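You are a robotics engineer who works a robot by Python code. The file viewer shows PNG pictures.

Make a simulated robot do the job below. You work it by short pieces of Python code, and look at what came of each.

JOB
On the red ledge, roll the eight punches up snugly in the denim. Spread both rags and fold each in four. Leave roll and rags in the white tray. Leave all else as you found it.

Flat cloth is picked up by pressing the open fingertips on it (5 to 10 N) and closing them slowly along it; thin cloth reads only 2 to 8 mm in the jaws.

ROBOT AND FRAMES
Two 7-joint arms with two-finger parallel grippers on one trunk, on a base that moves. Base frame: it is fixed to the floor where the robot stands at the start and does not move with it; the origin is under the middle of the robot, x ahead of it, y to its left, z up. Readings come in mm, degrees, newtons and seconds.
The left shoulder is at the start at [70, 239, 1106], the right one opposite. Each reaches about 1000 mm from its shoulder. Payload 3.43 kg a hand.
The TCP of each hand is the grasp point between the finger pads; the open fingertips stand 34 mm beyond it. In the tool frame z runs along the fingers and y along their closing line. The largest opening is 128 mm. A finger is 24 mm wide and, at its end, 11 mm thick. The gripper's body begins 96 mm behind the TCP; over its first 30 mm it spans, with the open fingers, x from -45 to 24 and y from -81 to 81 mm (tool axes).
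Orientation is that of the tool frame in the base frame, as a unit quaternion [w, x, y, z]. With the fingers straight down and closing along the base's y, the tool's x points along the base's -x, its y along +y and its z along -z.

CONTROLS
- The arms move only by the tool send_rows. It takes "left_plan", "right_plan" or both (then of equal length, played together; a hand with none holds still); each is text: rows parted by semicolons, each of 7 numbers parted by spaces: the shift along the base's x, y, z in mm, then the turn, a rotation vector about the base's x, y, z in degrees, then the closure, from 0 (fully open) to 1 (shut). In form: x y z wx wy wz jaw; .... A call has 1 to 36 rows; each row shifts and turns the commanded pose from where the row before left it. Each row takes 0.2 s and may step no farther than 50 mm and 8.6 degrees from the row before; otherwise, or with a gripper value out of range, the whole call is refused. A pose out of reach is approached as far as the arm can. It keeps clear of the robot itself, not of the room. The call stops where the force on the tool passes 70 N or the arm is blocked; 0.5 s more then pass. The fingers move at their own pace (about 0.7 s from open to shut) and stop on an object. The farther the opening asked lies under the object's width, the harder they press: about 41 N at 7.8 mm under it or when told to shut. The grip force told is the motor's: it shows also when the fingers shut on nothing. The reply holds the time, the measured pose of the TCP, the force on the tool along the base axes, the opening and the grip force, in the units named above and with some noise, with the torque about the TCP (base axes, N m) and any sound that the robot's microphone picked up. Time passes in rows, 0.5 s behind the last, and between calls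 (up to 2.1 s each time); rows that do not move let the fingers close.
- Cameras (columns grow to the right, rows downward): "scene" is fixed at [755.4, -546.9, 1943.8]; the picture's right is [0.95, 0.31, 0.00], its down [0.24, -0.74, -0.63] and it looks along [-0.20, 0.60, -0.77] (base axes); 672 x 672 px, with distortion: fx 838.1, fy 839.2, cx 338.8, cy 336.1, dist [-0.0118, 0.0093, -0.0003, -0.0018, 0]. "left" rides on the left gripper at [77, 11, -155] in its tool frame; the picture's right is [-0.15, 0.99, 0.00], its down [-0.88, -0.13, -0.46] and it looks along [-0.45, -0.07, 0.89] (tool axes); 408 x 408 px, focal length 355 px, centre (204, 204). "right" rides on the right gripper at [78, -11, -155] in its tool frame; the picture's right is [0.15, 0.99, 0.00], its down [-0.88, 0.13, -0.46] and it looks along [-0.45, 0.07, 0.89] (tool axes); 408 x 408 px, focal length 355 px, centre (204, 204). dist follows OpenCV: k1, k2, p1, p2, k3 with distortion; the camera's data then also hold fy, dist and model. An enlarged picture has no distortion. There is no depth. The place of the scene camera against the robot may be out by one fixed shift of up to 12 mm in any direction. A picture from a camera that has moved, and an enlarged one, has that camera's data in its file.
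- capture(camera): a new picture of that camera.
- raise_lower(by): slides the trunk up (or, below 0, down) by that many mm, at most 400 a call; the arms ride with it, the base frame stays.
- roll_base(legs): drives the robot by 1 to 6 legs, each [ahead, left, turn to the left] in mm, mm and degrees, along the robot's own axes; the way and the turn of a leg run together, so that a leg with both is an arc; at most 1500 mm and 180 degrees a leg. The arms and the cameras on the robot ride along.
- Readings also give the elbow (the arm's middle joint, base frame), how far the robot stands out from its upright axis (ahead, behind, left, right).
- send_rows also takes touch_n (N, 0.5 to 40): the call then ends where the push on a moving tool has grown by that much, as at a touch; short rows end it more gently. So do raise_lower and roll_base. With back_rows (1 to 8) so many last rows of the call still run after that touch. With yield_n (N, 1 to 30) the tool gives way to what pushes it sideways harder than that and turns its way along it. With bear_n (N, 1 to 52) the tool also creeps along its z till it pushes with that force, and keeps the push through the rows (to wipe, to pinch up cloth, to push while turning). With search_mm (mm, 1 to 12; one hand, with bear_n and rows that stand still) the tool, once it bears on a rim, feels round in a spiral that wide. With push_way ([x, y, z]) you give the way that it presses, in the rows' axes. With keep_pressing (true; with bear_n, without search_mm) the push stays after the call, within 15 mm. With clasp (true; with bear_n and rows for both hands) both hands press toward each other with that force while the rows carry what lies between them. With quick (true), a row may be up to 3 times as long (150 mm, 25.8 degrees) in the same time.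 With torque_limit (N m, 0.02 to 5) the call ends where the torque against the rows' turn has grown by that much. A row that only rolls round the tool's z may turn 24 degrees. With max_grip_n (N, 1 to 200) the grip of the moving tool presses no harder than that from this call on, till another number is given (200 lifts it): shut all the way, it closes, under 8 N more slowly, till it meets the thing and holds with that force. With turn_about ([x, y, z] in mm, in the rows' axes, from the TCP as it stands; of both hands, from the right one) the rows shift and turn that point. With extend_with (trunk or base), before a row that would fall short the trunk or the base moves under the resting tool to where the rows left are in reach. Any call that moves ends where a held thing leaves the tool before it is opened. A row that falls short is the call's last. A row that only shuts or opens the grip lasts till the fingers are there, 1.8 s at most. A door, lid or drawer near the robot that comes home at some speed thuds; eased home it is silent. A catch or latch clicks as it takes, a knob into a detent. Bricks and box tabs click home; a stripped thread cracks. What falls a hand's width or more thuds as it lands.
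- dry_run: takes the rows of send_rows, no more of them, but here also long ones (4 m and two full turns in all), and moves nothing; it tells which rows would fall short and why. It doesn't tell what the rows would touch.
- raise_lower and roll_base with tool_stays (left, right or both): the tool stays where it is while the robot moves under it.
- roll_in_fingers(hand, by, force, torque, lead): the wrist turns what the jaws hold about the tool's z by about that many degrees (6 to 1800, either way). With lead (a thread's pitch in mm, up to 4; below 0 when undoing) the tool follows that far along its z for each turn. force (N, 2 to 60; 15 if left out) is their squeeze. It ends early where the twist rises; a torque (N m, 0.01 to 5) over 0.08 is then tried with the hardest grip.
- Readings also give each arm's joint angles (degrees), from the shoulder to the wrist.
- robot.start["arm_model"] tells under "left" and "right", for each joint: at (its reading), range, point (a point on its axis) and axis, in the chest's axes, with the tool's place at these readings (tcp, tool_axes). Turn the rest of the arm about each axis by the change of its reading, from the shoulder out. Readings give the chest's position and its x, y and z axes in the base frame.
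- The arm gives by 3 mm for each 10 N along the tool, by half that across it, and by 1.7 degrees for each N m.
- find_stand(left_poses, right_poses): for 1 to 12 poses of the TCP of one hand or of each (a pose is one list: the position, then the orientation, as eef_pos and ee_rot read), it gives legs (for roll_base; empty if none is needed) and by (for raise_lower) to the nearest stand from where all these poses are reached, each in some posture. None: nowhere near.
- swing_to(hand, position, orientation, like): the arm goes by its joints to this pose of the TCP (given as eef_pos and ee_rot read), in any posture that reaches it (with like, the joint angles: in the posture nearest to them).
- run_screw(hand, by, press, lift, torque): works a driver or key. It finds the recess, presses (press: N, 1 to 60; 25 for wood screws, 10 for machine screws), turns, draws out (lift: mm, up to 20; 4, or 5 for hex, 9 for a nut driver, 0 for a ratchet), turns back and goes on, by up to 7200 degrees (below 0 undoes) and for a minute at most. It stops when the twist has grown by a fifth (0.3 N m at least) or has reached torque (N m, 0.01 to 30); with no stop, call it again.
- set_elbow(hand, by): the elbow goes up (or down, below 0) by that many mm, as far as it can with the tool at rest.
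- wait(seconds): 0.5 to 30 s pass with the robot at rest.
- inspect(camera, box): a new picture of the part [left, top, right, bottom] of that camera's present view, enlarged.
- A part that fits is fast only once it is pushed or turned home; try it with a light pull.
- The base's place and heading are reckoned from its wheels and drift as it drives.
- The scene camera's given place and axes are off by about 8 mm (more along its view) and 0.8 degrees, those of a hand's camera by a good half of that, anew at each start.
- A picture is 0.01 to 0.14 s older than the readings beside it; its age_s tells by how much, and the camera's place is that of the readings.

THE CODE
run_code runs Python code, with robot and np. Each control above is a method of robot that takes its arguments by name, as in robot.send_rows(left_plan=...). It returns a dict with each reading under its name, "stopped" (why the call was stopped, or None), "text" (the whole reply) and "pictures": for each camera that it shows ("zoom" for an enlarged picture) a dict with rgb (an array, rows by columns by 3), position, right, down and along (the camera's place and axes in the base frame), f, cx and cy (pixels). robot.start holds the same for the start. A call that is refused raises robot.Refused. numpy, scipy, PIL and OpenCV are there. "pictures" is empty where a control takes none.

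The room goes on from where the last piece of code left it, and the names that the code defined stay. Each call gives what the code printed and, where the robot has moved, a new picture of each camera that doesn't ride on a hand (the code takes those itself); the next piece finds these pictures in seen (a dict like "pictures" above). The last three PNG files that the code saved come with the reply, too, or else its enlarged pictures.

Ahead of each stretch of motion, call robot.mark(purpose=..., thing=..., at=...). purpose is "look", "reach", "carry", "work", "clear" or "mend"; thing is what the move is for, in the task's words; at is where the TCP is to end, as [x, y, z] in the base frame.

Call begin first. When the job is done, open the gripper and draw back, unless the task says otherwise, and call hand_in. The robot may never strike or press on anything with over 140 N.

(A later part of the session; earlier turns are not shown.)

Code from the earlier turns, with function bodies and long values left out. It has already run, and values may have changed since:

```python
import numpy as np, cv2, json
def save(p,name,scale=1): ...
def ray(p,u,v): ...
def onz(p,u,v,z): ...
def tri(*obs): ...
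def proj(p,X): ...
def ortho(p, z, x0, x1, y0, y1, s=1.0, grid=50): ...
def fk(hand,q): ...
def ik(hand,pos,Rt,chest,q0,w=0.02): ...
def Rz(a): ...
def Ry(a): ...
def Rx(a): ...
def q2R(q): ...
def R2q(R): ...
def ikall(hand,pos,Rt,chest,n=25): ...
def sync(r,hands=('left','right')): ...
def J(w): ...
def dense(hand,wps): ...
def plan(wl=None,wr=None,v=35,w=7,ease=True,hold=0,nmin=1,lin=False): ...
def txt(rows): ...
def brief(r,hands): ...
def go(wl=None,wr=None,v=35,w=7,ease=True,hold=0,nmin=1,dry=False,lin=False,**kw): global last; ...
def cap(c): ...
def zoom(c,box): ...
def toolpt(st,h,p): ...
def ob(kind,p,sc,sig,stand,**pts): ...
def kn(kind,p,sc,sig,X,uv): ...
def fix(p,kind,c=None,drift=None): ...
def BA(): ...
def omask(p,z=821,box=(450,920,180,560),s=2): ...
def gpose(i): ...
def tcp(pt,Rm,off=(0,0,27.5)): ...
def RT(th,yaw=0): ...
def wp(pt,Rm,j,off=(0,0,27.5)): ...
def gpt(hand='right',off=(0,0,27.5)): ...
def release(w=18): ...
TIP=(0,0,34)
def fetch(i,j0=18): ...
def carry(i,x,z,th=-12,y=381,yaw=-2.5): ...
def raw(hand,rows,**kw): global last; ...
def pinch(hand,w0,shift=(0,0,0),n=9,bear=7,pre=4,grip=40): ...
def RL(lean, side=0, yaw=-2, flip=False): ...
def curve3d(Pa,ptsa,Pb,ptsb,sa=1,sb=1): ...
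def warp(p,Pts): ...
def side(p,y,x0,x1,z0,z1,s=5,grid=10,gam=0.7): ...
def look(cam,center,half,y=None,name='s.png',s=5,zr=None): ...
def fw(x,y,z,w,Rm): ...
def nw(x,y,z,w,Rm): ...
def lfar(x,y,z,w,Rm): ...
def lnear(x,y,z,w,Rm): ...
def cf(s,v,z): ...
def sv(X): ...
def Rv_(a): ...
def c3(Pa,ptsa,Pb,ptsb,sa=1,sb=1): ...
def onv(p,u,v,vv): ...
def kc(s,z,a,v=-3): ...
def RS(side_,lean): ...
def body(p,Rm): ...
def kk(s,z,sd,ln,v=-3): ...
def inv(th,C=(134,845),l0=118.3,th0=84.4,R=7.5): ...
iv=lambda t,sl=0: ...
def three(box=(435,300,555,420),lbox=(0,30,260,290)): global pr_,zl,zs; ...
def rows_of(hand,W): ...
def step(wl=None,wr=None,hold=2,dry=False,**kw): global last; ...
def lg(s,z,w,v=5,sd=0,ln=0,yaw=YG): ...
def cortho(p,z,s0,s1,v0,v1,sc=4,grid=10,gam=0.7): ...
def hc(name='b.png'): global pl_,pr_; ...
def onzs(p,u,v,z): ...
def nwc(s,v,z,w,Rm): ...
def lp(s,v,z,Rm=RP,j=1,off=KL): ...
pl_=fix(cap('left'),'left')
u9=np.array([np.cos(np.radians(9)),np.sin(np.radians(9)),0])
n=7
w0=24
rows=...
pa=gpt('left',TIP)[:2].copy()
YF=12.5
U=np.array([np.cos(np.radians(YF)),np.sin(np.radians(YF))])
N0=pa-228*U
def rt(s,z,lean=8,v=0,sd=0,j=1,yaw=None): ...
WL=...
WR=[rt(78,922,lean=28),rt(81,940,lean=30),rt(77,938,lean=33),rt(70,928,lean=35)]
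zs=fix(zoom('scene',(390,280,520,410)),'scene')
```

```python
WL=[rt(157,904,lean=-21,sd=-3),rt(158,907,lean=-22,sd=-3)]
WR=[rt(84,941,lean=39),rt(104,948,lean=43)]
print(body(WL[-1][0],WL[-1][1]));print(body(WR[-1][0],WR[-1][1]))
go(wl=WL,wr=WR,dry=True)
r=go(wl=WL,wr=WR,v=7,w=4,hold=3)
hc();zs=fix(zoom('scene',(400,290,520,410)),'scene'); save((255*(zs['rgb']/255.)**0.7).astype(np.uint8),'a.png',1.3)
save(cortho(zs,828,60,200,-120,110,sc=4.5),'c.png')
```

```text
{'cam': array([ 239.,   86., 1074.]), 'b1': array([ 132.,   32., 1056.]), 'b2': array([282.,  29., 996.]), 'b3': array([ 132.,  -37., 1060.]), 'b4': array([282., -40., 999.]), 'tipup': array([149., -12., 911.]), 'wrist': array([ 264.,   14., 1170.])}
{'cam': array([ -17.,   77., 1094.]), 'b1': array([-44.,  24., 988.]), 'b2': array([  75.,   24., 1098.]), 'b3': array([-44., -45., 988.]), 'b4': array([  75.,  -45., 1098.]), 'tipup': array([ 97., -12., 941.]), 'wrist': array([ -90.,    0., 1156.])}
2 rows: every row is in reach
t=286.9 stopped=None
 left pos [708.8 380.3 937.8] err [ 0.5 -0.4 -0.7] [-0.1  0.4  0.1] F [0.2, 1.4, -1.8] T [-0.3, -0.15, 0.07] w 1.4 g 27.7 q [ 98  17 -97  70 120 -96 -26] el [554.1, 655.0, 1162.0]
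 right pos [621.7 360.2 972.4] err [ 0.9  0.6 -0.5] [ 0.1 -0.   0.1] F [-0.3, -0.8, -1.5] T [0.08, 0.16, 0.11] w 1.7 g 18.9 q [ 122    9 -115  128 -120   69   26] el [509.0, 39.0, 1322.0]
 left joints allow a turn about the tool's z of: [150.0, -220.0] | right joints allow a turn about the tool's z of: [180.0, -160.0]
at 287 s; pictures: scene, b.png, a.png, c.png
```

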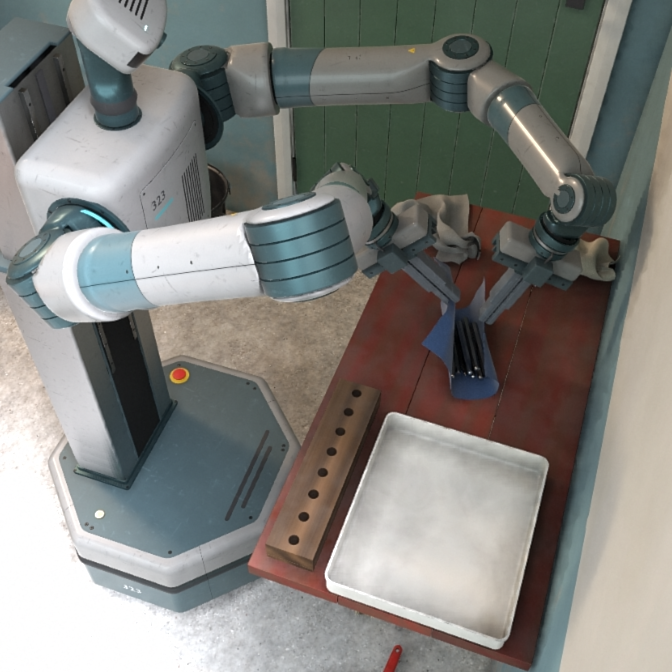

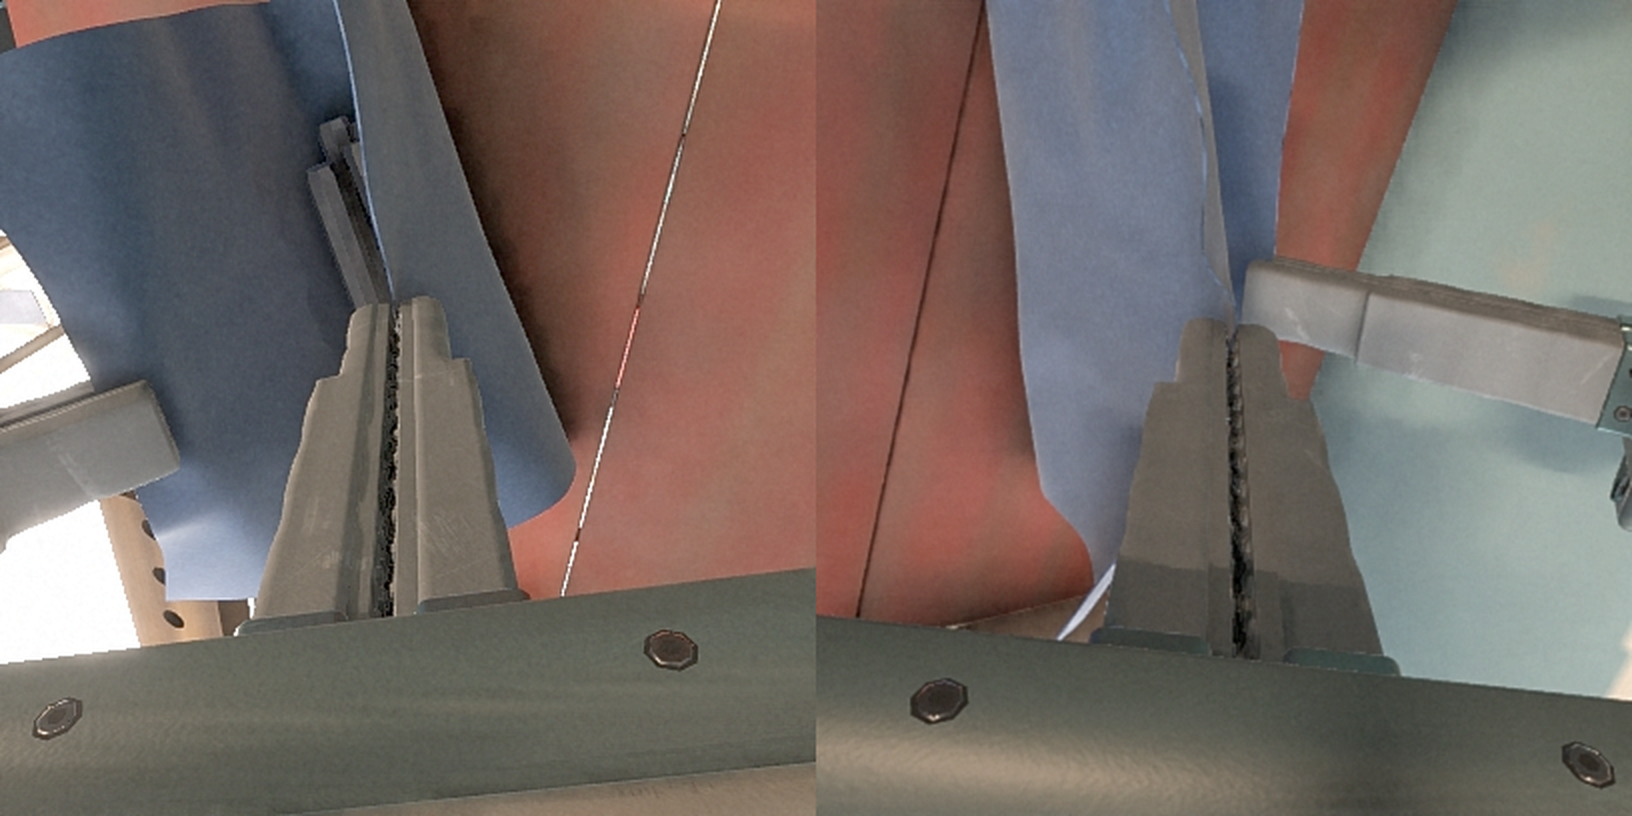

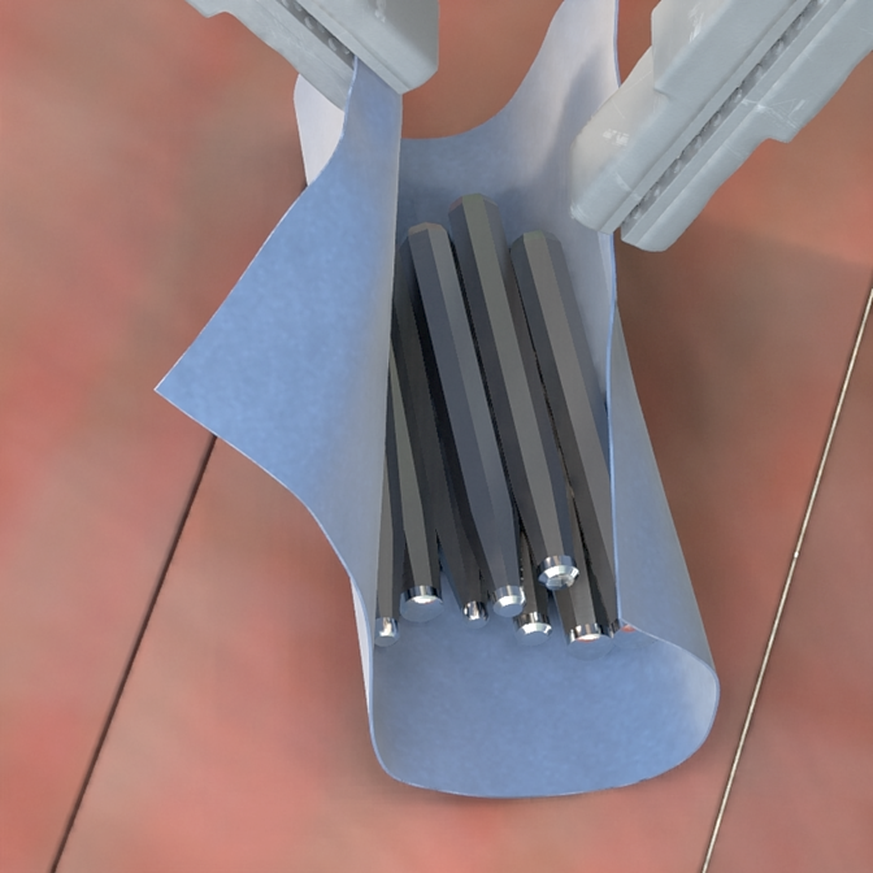

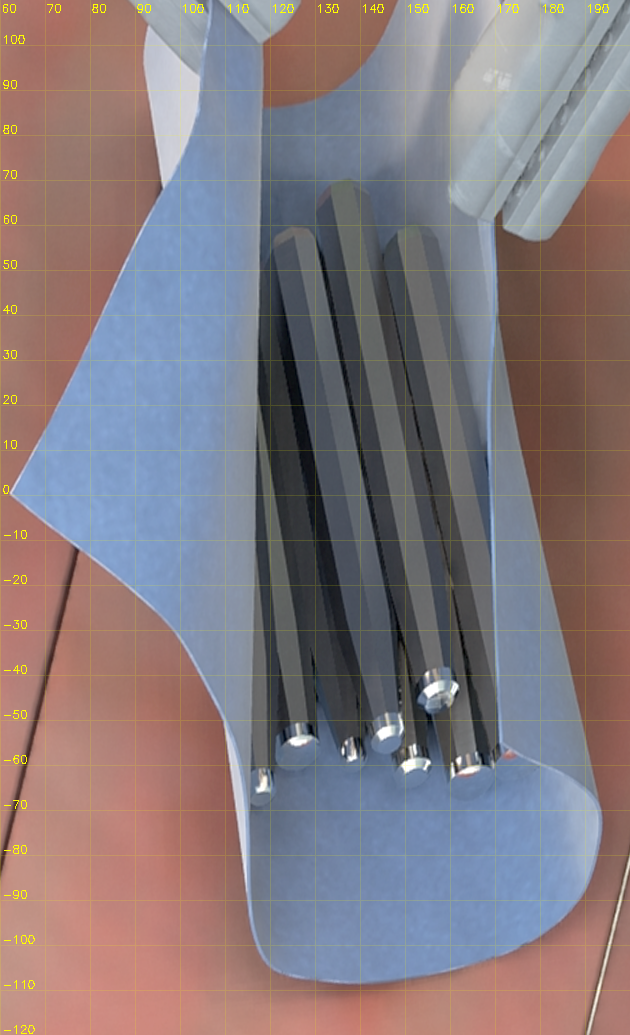

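```python
WL=[rt(158,924,lean=-22,sd=-3,v=1.5,yaw=YF+3)]
WR=[rt(107,966,lean=43,v=-1.5,yaw=YF+3)]
r=go(wl=WL,wr=WR,v=4,w=4,hold=4)
hc();zs=fix(zoom('scene',(400,290,520,410)),'scene'); save((255*(zs['rgb']/255.)**0.6).astype(np.uint8),'a.png',1.3)
save(cortho(zs,835,60,200,-120,110,sc=4.5,gam=0.6),'c.png')
```

```text
t=289.5 stopped=None
 left pos [708.4 382.7 954.5] err [ 0.7 -0.1 -1. ] [-0.3  0.2 -0.3] F [-0.2, 1.2, -3.2] T [-0.31, -0.16, 0.09] w 1.4 g 27.5 q [ 99  18 -96  70 121 -96 -23] el [551.0, 661.0, 1170.0]
 right pos [625.  358.3 989.7] err [ 0.6  0.7 -1.2] [0.2 0.1 0.1] F [-0.3, -0.3, -3.2] T [0.09, 0.13, 0.06] w 1.7 g 19.4 q [ 124   12 -114  128 -119   66   21] el [502.0, 21.0, 1330.0]
 left joints allow a turn about the tool's z of: [150.0, -220.0] | right joints allow a turn about the tool's z of: [180.0, -230.0]
at 290 s; pictures: scene, b.png, a.png, c.png
```

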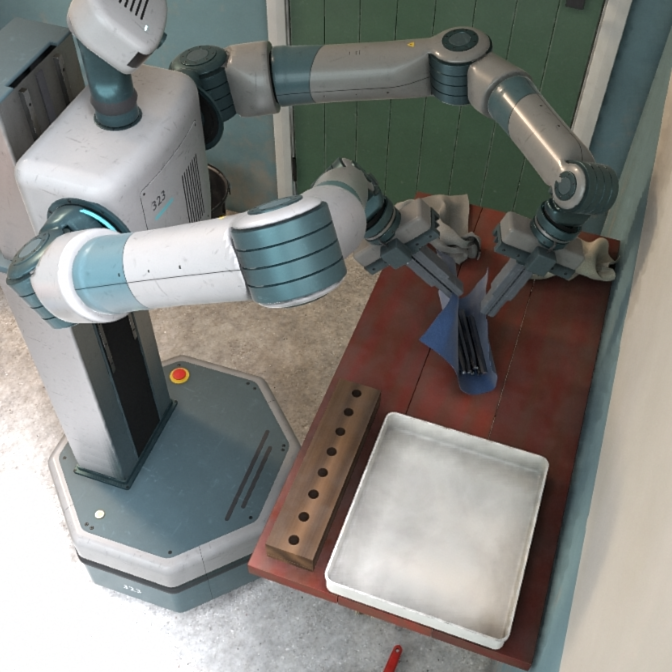

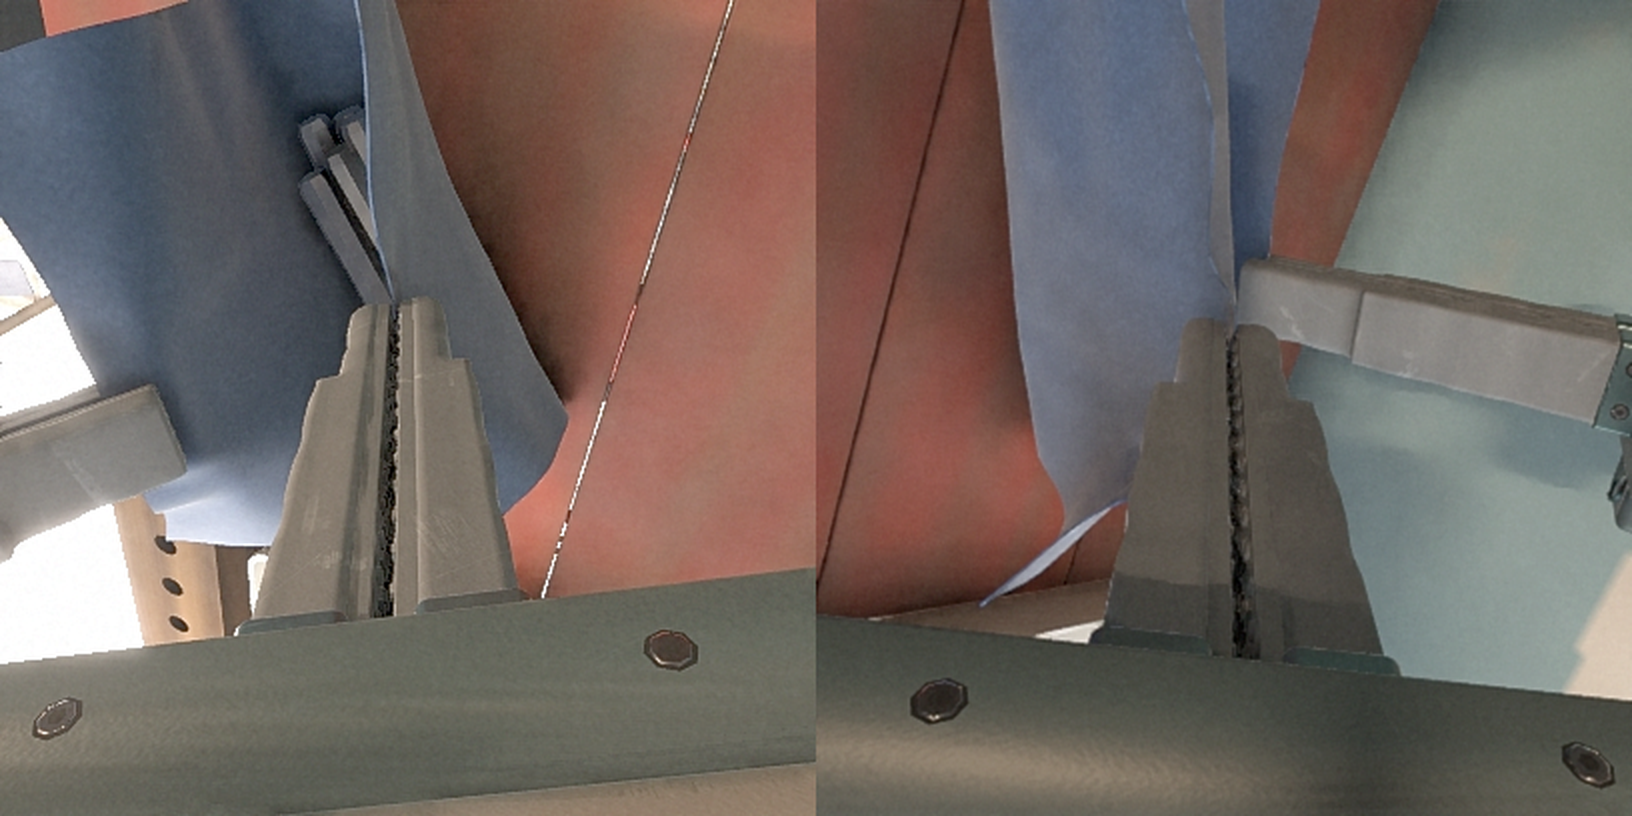

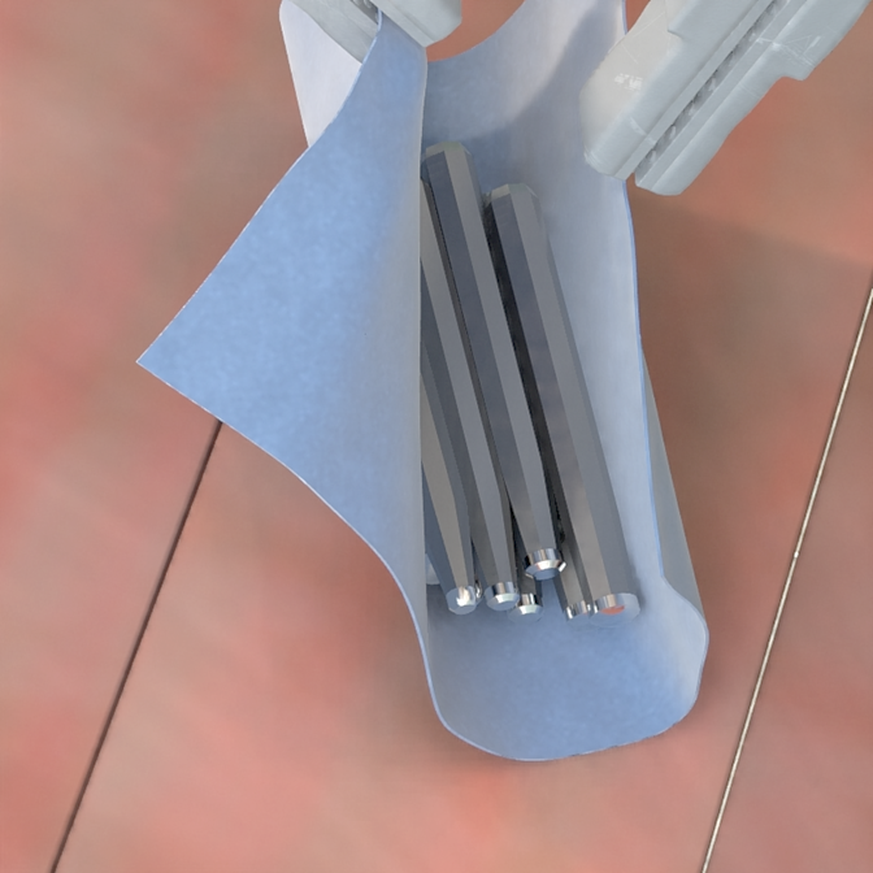

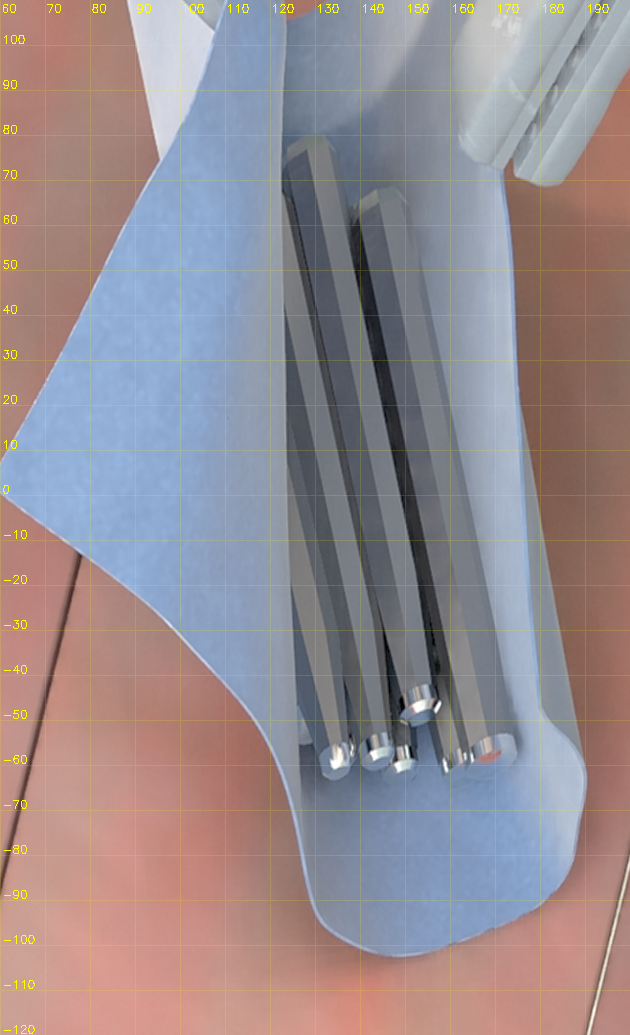

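```python
YF=4.0
U=np.array([np.cos(np.radians(YF)),np.sin(np.radians(YF))]);V=np.array([-U[1],U[0]]);N0=np.array([688.,370.])-140*U
print(N0,sv(gpt('left',TIP)),sv(gpt('right',TIP)))
WL=[rt(161,927,lean=-22,sd=-3,v=0,yaw=YF+5),rt(165,924,lean=-22,sd=-3,v=-4,yaw=YF),rt(165,910,lean=-22,sd=-3,v=-4)]
WR=[rt(110,969,lean=42,v=0,yaw=YF+5),rt(112,966,lean=41,v=4,yaw=YF),rt(110,952,lean=40,v=4)]
go(wl=WL,wr=WR,dry=True)
r=go(wl=WL,wr=WR,v=[4,4,4],w=2.5,hold=3)
hc();zs=fix(zoom('scene',(400,290,520,410)),'scene'); save((255*(zs['rgb']/255.)**0.6).astype(np.uint8),'a.png',1.3)
save(cortho(zs,833,60,200,-120,110,sc=4.5,gam=0.6),'c.png')
```

```text
[548.3 360.2] [148.4   7.2 924. ] [ 98.4  -3.3 966. ]
4 rows: every row is in reach
t=293.4 stopped=None
 left pos [726.8 370.1 941.3] err [ 1.  -0.2 -0.2] [-0.2 -0.   0.2] F [-0.3, 2.1, -0.3] T [-0.32, -0.24, 0.17] w 1.4 g 27.1 q [  98   13  -96   62  118 -100  -36] el [561.0, 619.0, 1161.0]
 right pos [636.9 370.7 976.7] err [ 0.9  0.3 -1.3] [-0.1  0.   0.3] F [-0.4, -0.3, -1.2] T [0.09, 0.17, 0.11] w 1.7 g 19.6 q [ 123    6 -114  120 -111   71   26] el [508.0, 66.0, 1327.0]
 left joints allow a turn about the tool's z of: [140.0, -230.0] | right joints allow a turn about the tool's z of: [170.0, -210.0]
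at 294 s; pictures: scene, b.png, a.png, c.png
```

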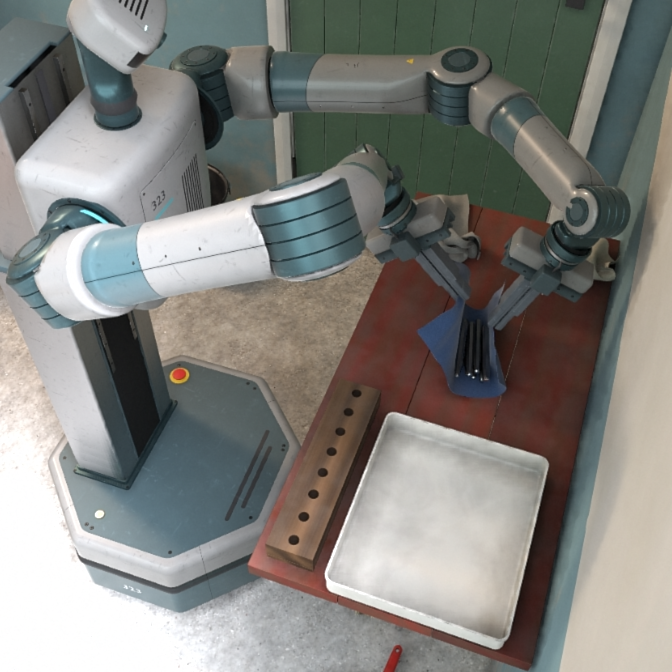

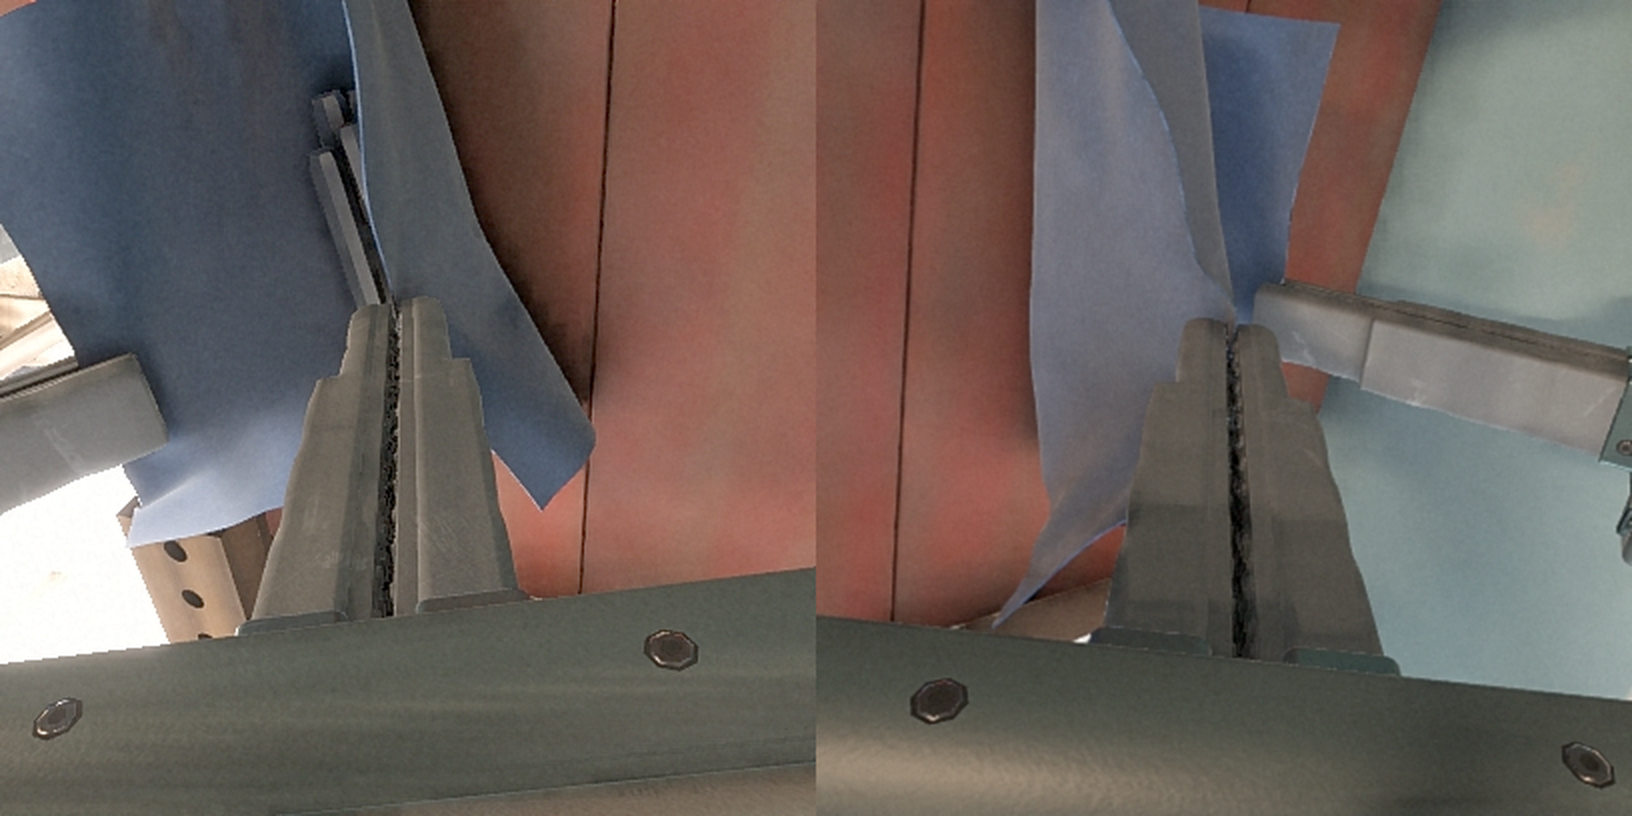

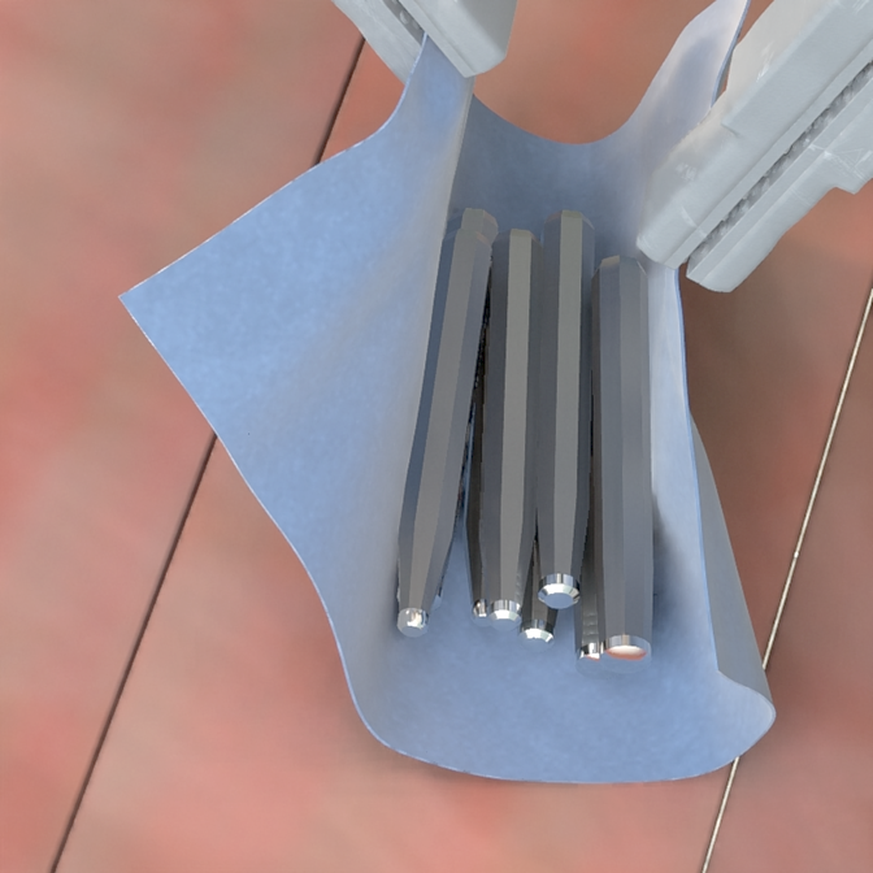

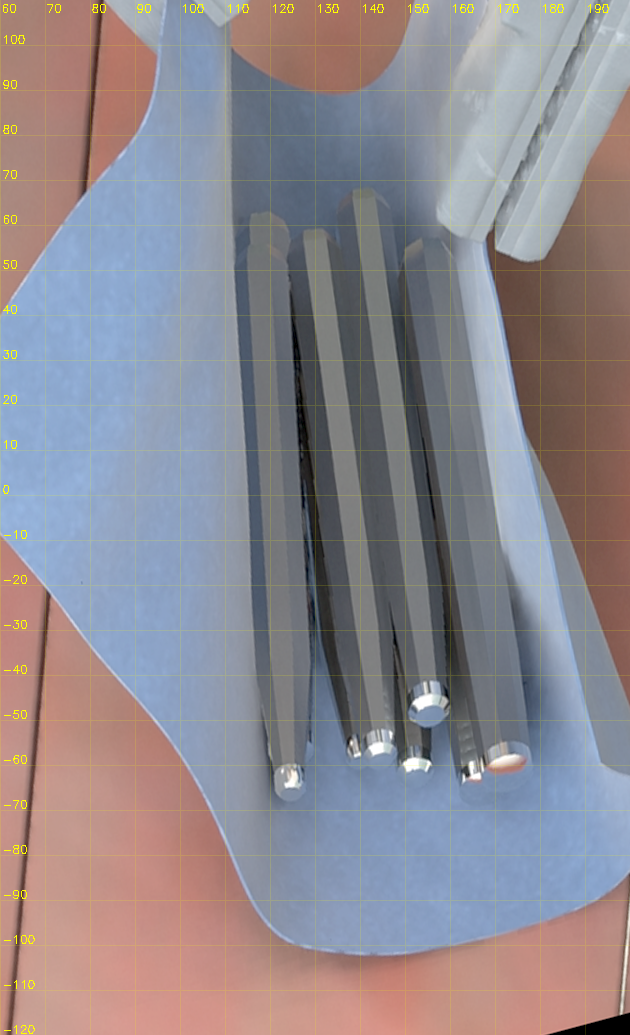

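```python
WL=[rt(153,900,lean=-22,sd=-3,v=-3),rt(138,886,lean=-22,sd=-3,v=-2),rt(124,864,lean=-22,sd=-3,v=-2)]
WR=[rt(104,951,lean=39,v=3),rt(97,950,lean=38,v=2),rt(91,948.5,lean=38,v=1)]
print(body(WL[-1][0],WL[-1][1]));print(body(WR[-1][0],WR[-1][1]))
go(wl=WL,wr=WR,dry=True)
robot.mark(purpose='work',thing='denim: lay its short end over the punches',at=[float(x) for x in WL[-1][0]])
r=go(wl=WL,wr=WR,v=9,w=3,hold=3)
hc();zs=fix(zoom('scene',(415,300,530,415)),'scene'); save((255*(zs['rgb']/255.)**0.6).astype(np.uint8),'a.png',1.3)
save(cortho(zs,833,70,220,-120,110,sc=4.5,gam=0.6),'c.png')
```

```text
{'cam': array([ 205.,   84., 1031.]), 'b1': array([  98.,   30., 1013.]), 'b2': array([248.,  27., 953.]), 'b3': array([  98.,  -39., 1017.]), 'b4': array([248., -42., 956.]), 'tipup': array([115., -14., 868.]), 'wrist': array([ 230.,   12., 1127.])}
{'cam': array([ -17.,   78., 1104.]), 'b1': array([ -53.,   25., 1001.]), 'b2': array([  75.,   25., 1101.]), 'b3': array([ -53.,  -44., 1001.]), 'b4': array([  75.,  -44., 1101.]), 'tipup': array([ 83., -11., 942.]), 'wrist': array([ -84.,    1., 1172.])}
2 rows: every row is in reach
t=296.3 stopped=None
 left pos [685.5 369.5 896.1] err [0.7 0.1 0.6] [-0.2 -0.1  0.1] F [0.5, 2.1, 1.5] T [-0.33, -0.21, 0.17] w 1.4 g 27.9 q [ 95  17 -98  75 117 -94 -30] el [557.0, 651.0, 1141.0]
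 right pos [618.7 366.8 974.6] err [ 0.5  0.7 -0.7] [ 0.1 -0.3  0.5] F [0.5, -0.3, 0.0] T [0.1, 0.22, 0.11] w 1.7 g 19.4 q [ 123    6 -113  123 -109   71   27] el [508.0, 63.0, 1328.0]
 left joints allow a turn about the tool's z of: [140.0, -220.0] | right joints allow a turn about the tool's z of: [160.0, -210.0]
at 296 s; pictures: scene, b.png, a.png, c.png
```

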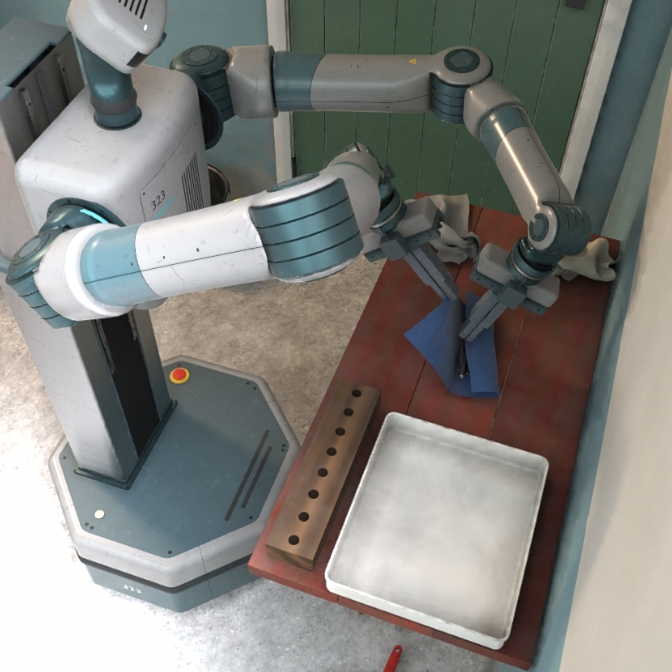

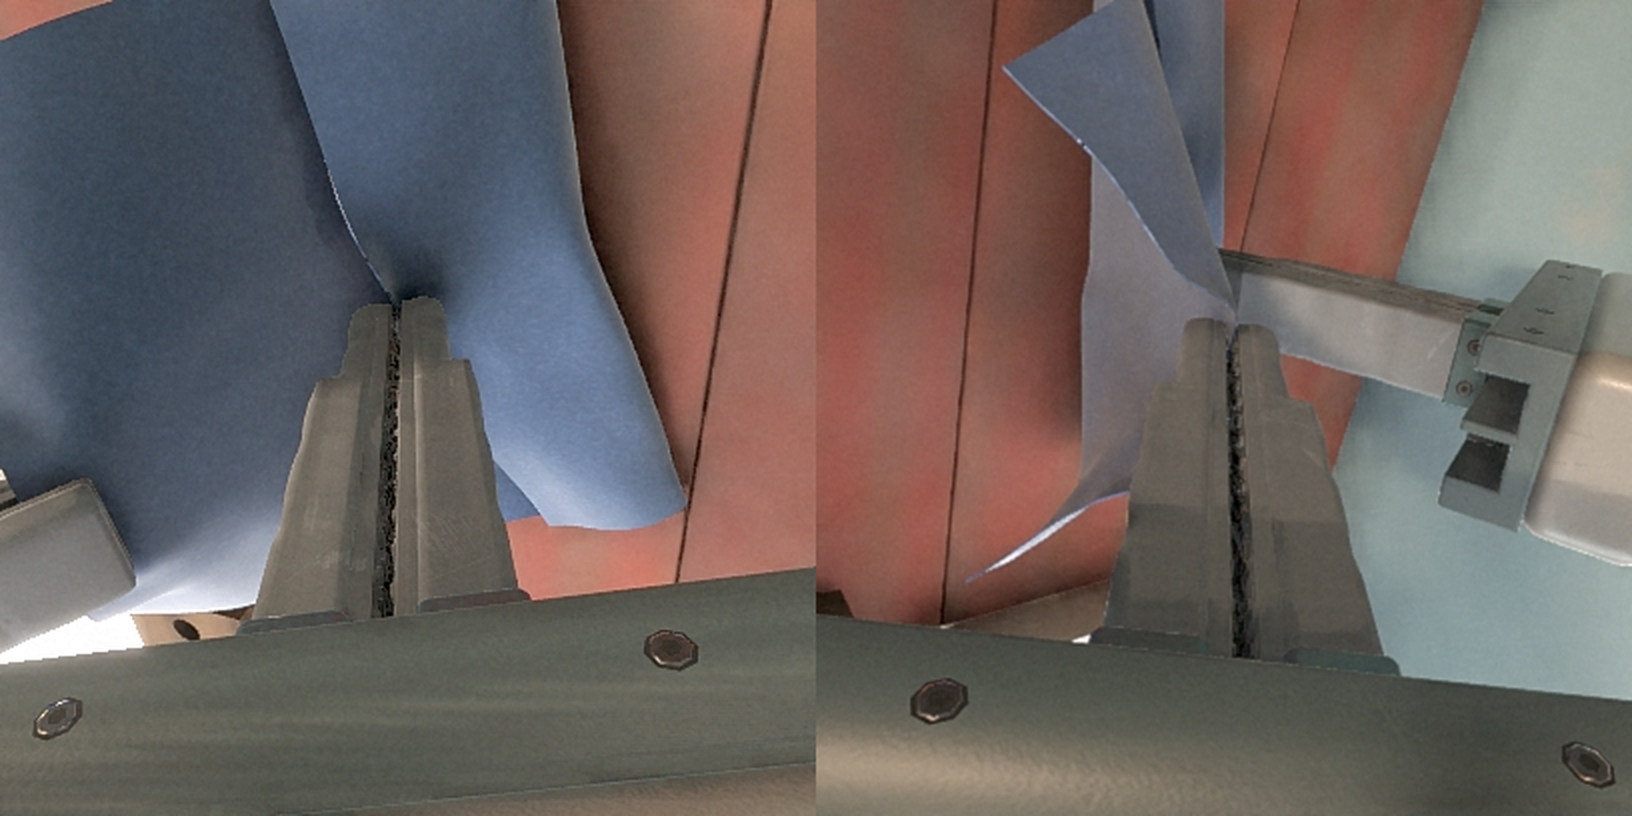

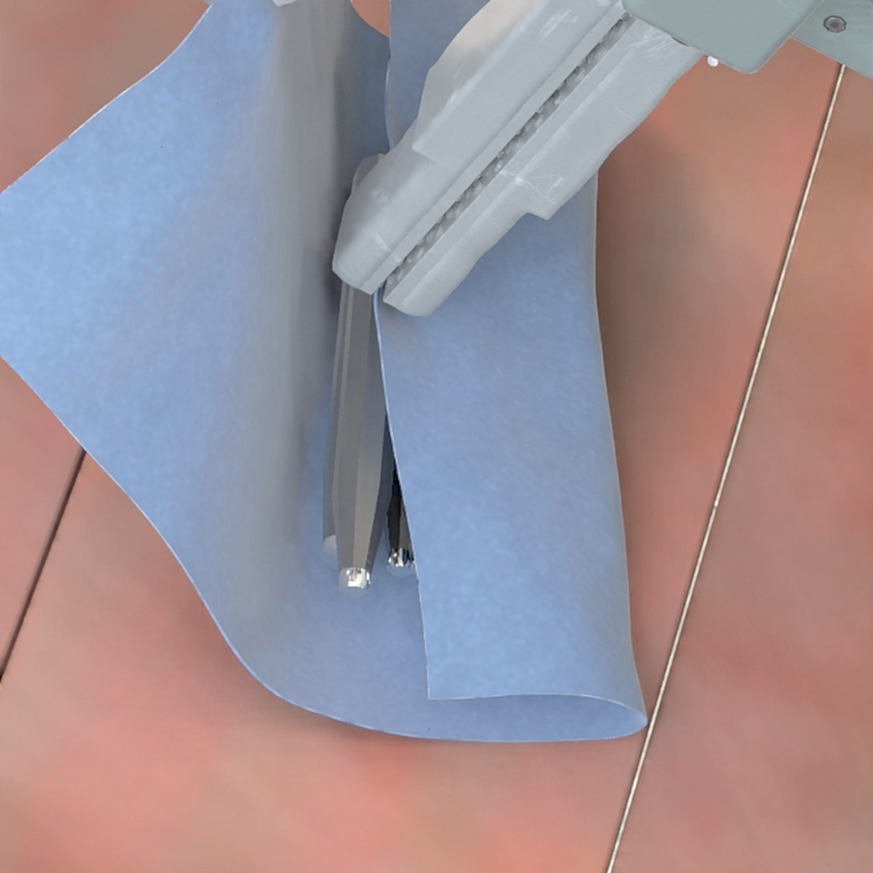

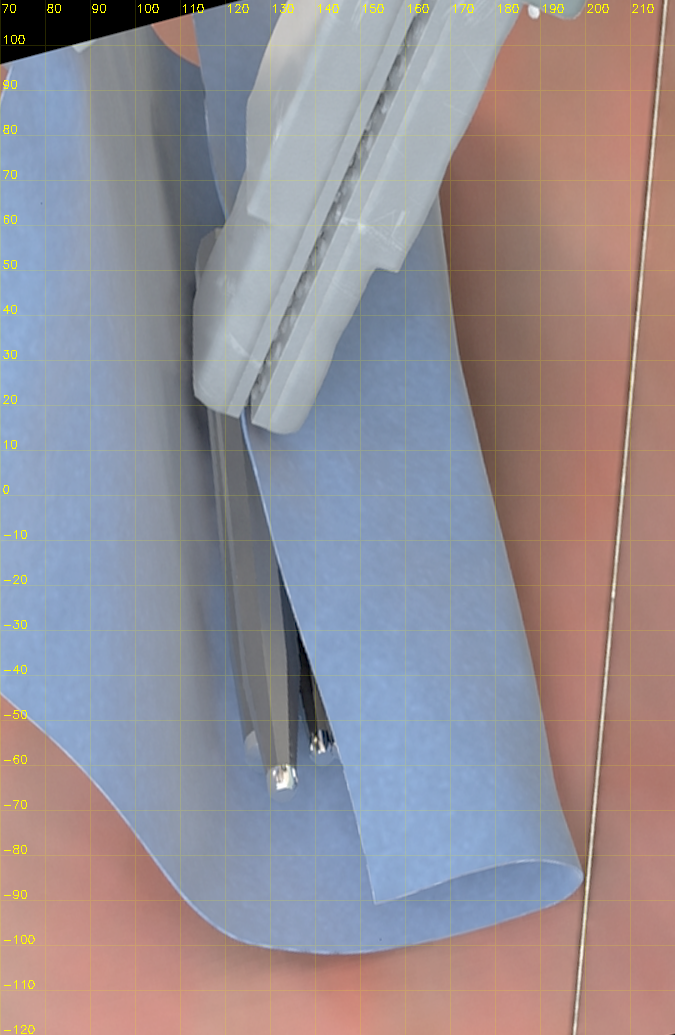

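```python
zs=fix(zoom('scene',(430,290,530,410)),'scene'); save((255*(zs['rgb']/255.)**0.6).astype(np.uint8),'a.png',1.3)
zl=fix(zoom('left',(130,90,270,230)),'left'); save((255*(zl['rgb']/255.)**0.6).astype(np.uint8),'b.png',2)
zs0=fix(zoom('scene',(415,300,530,415)),'scene')
print(tri((zs0,428/1.3,698/1.3),(pl_,549/2,525/2))[0], sv(tri((zs0,428/1.3,698/1.3),(pl_,549/2,525/2))[0]))
c3(zs0,[(428,698),(420,590),(405,500),(388,420)],pl_,[(549,525),(520,488),(493,458),(440,380),(400,310)],1.3,2)
c3(zs0,[(390,20),(387,90),(389,140)],pl_,[(270,0),(300,90),(322,150),(340,205),(365,255),(392,300)],1.3,2)
print(sv(pl_['position']))
```

```text
[708.  279.7 834. ] [153.6 -91.4 834. ]
(428, 698) [153.1 -90.8 833.3] 0.0 [546.7 522. ]
(420, 590) [146.9 -69.  841.6] 0.0 [519.5 487.5]
(405, 500) [139.9 -50.4 847.8] 0.0 [489.1 452.3]
(388, 420) [132.7 -31.7 850.6] 0.0 [458.6 407.4]
(390, 20) [114.8  64.8 872.3] 0.0 [304.9 103.2]
(387, 90) [117.6  44.2 871.8] 0.0 [335.1 189.9]
(389, 140) [120.3  30.7 870.7] 0.0 [357.8 240.6]
[ 206.    84.5 1029.3]
at 296 s; pictures: a.png, b.png
```

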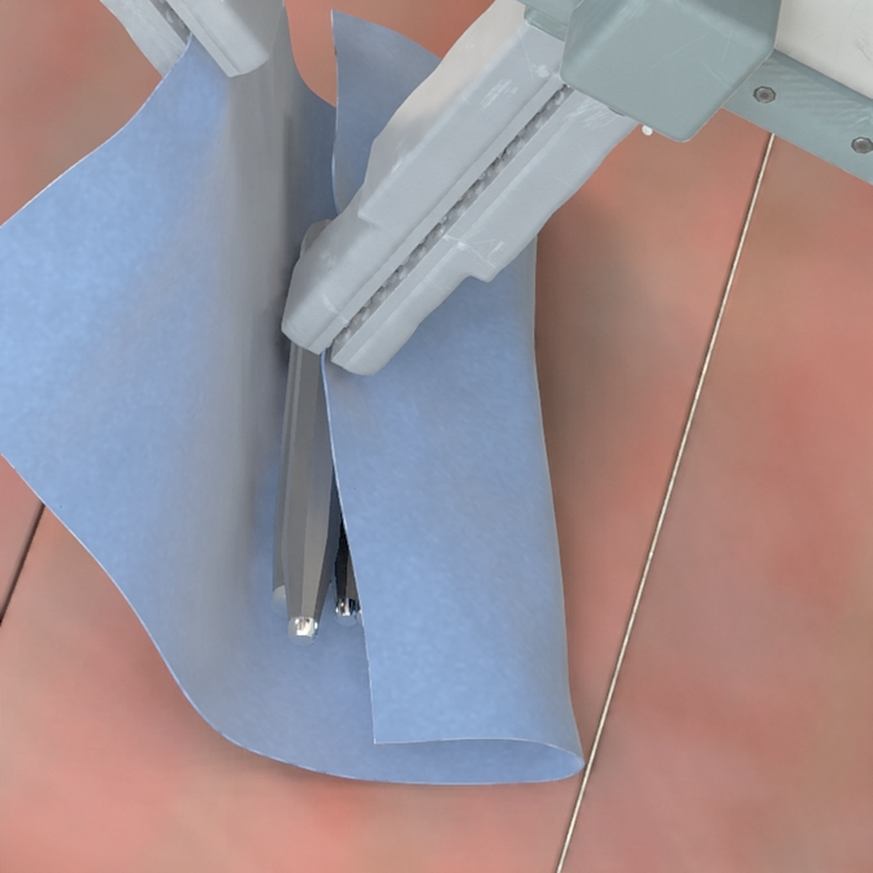

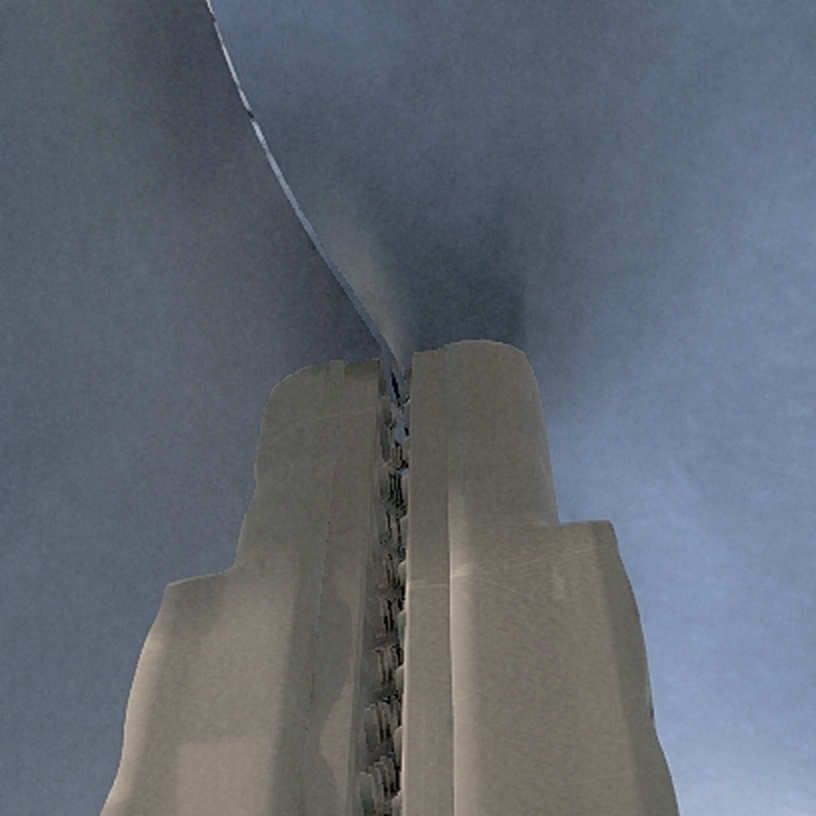

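```python
WL=[rt(139,890,lean=-22,sd=-3,v=0),rt(148,911,lean=-22,sd=-3,v=2,yaw=YF+2),rt(147,927,lean=-22,sd=-3,v=3,yaw=YF+3)]
WR=[rt(93,948,lean=38,v=1),rt(92,945,lean=38,v=0),rt(88,935,lean=38,v=-1,yaw=YF+3)]
robot.mark(purpose='mend',thing='denim: lengthen the inner flap',at=[float(x) for x in WL[-1][0]])
r=go(wl=WL,wr=WR,v=9,w=3,hold=2)
hc();zs=fix(zoom('scene',(400,290,520,410)),'scene'); save((255*(zs['rgb']/255.)**0.6).astype(np.uint8),'a.png',1.3)
save(cortho(zs,833,60,210,-120,110,sc=4.5,gam=0.6),'c.png')
```

```text
t=298.8 stopped=None
 left pos [707.9 376.8 958.1] err [ 0.7  0.1 -0.4] [ 0.  -0.   0.2] F [0.2, 1.8, -1.7] T [-0.4, -0.1, 0.13] w 1.4 g 27.8 q [100  16 -96  68 120 -99 -30] el [555.0, 643.0, 1174.0]
 right pos [616.  363.  960.9] err [ 0.6  0.2 -0.9] [ 0.  -0.  -0.1] F [0.2, -0.3, 0.3] T [0.05, 0.22, 0.08] w 1.7 g 19.2 q [ 122    7 -114  124 -112   69   27] el [511.0, 58.0, 1322.0]
 left joints allow a turn about the tool's z of: [140.0, -220.0] | right joints allow a turn about the tool's z of: [170.0, -200.0]
at 300 s; pictures: scene, b.png, a.png, c.png
```

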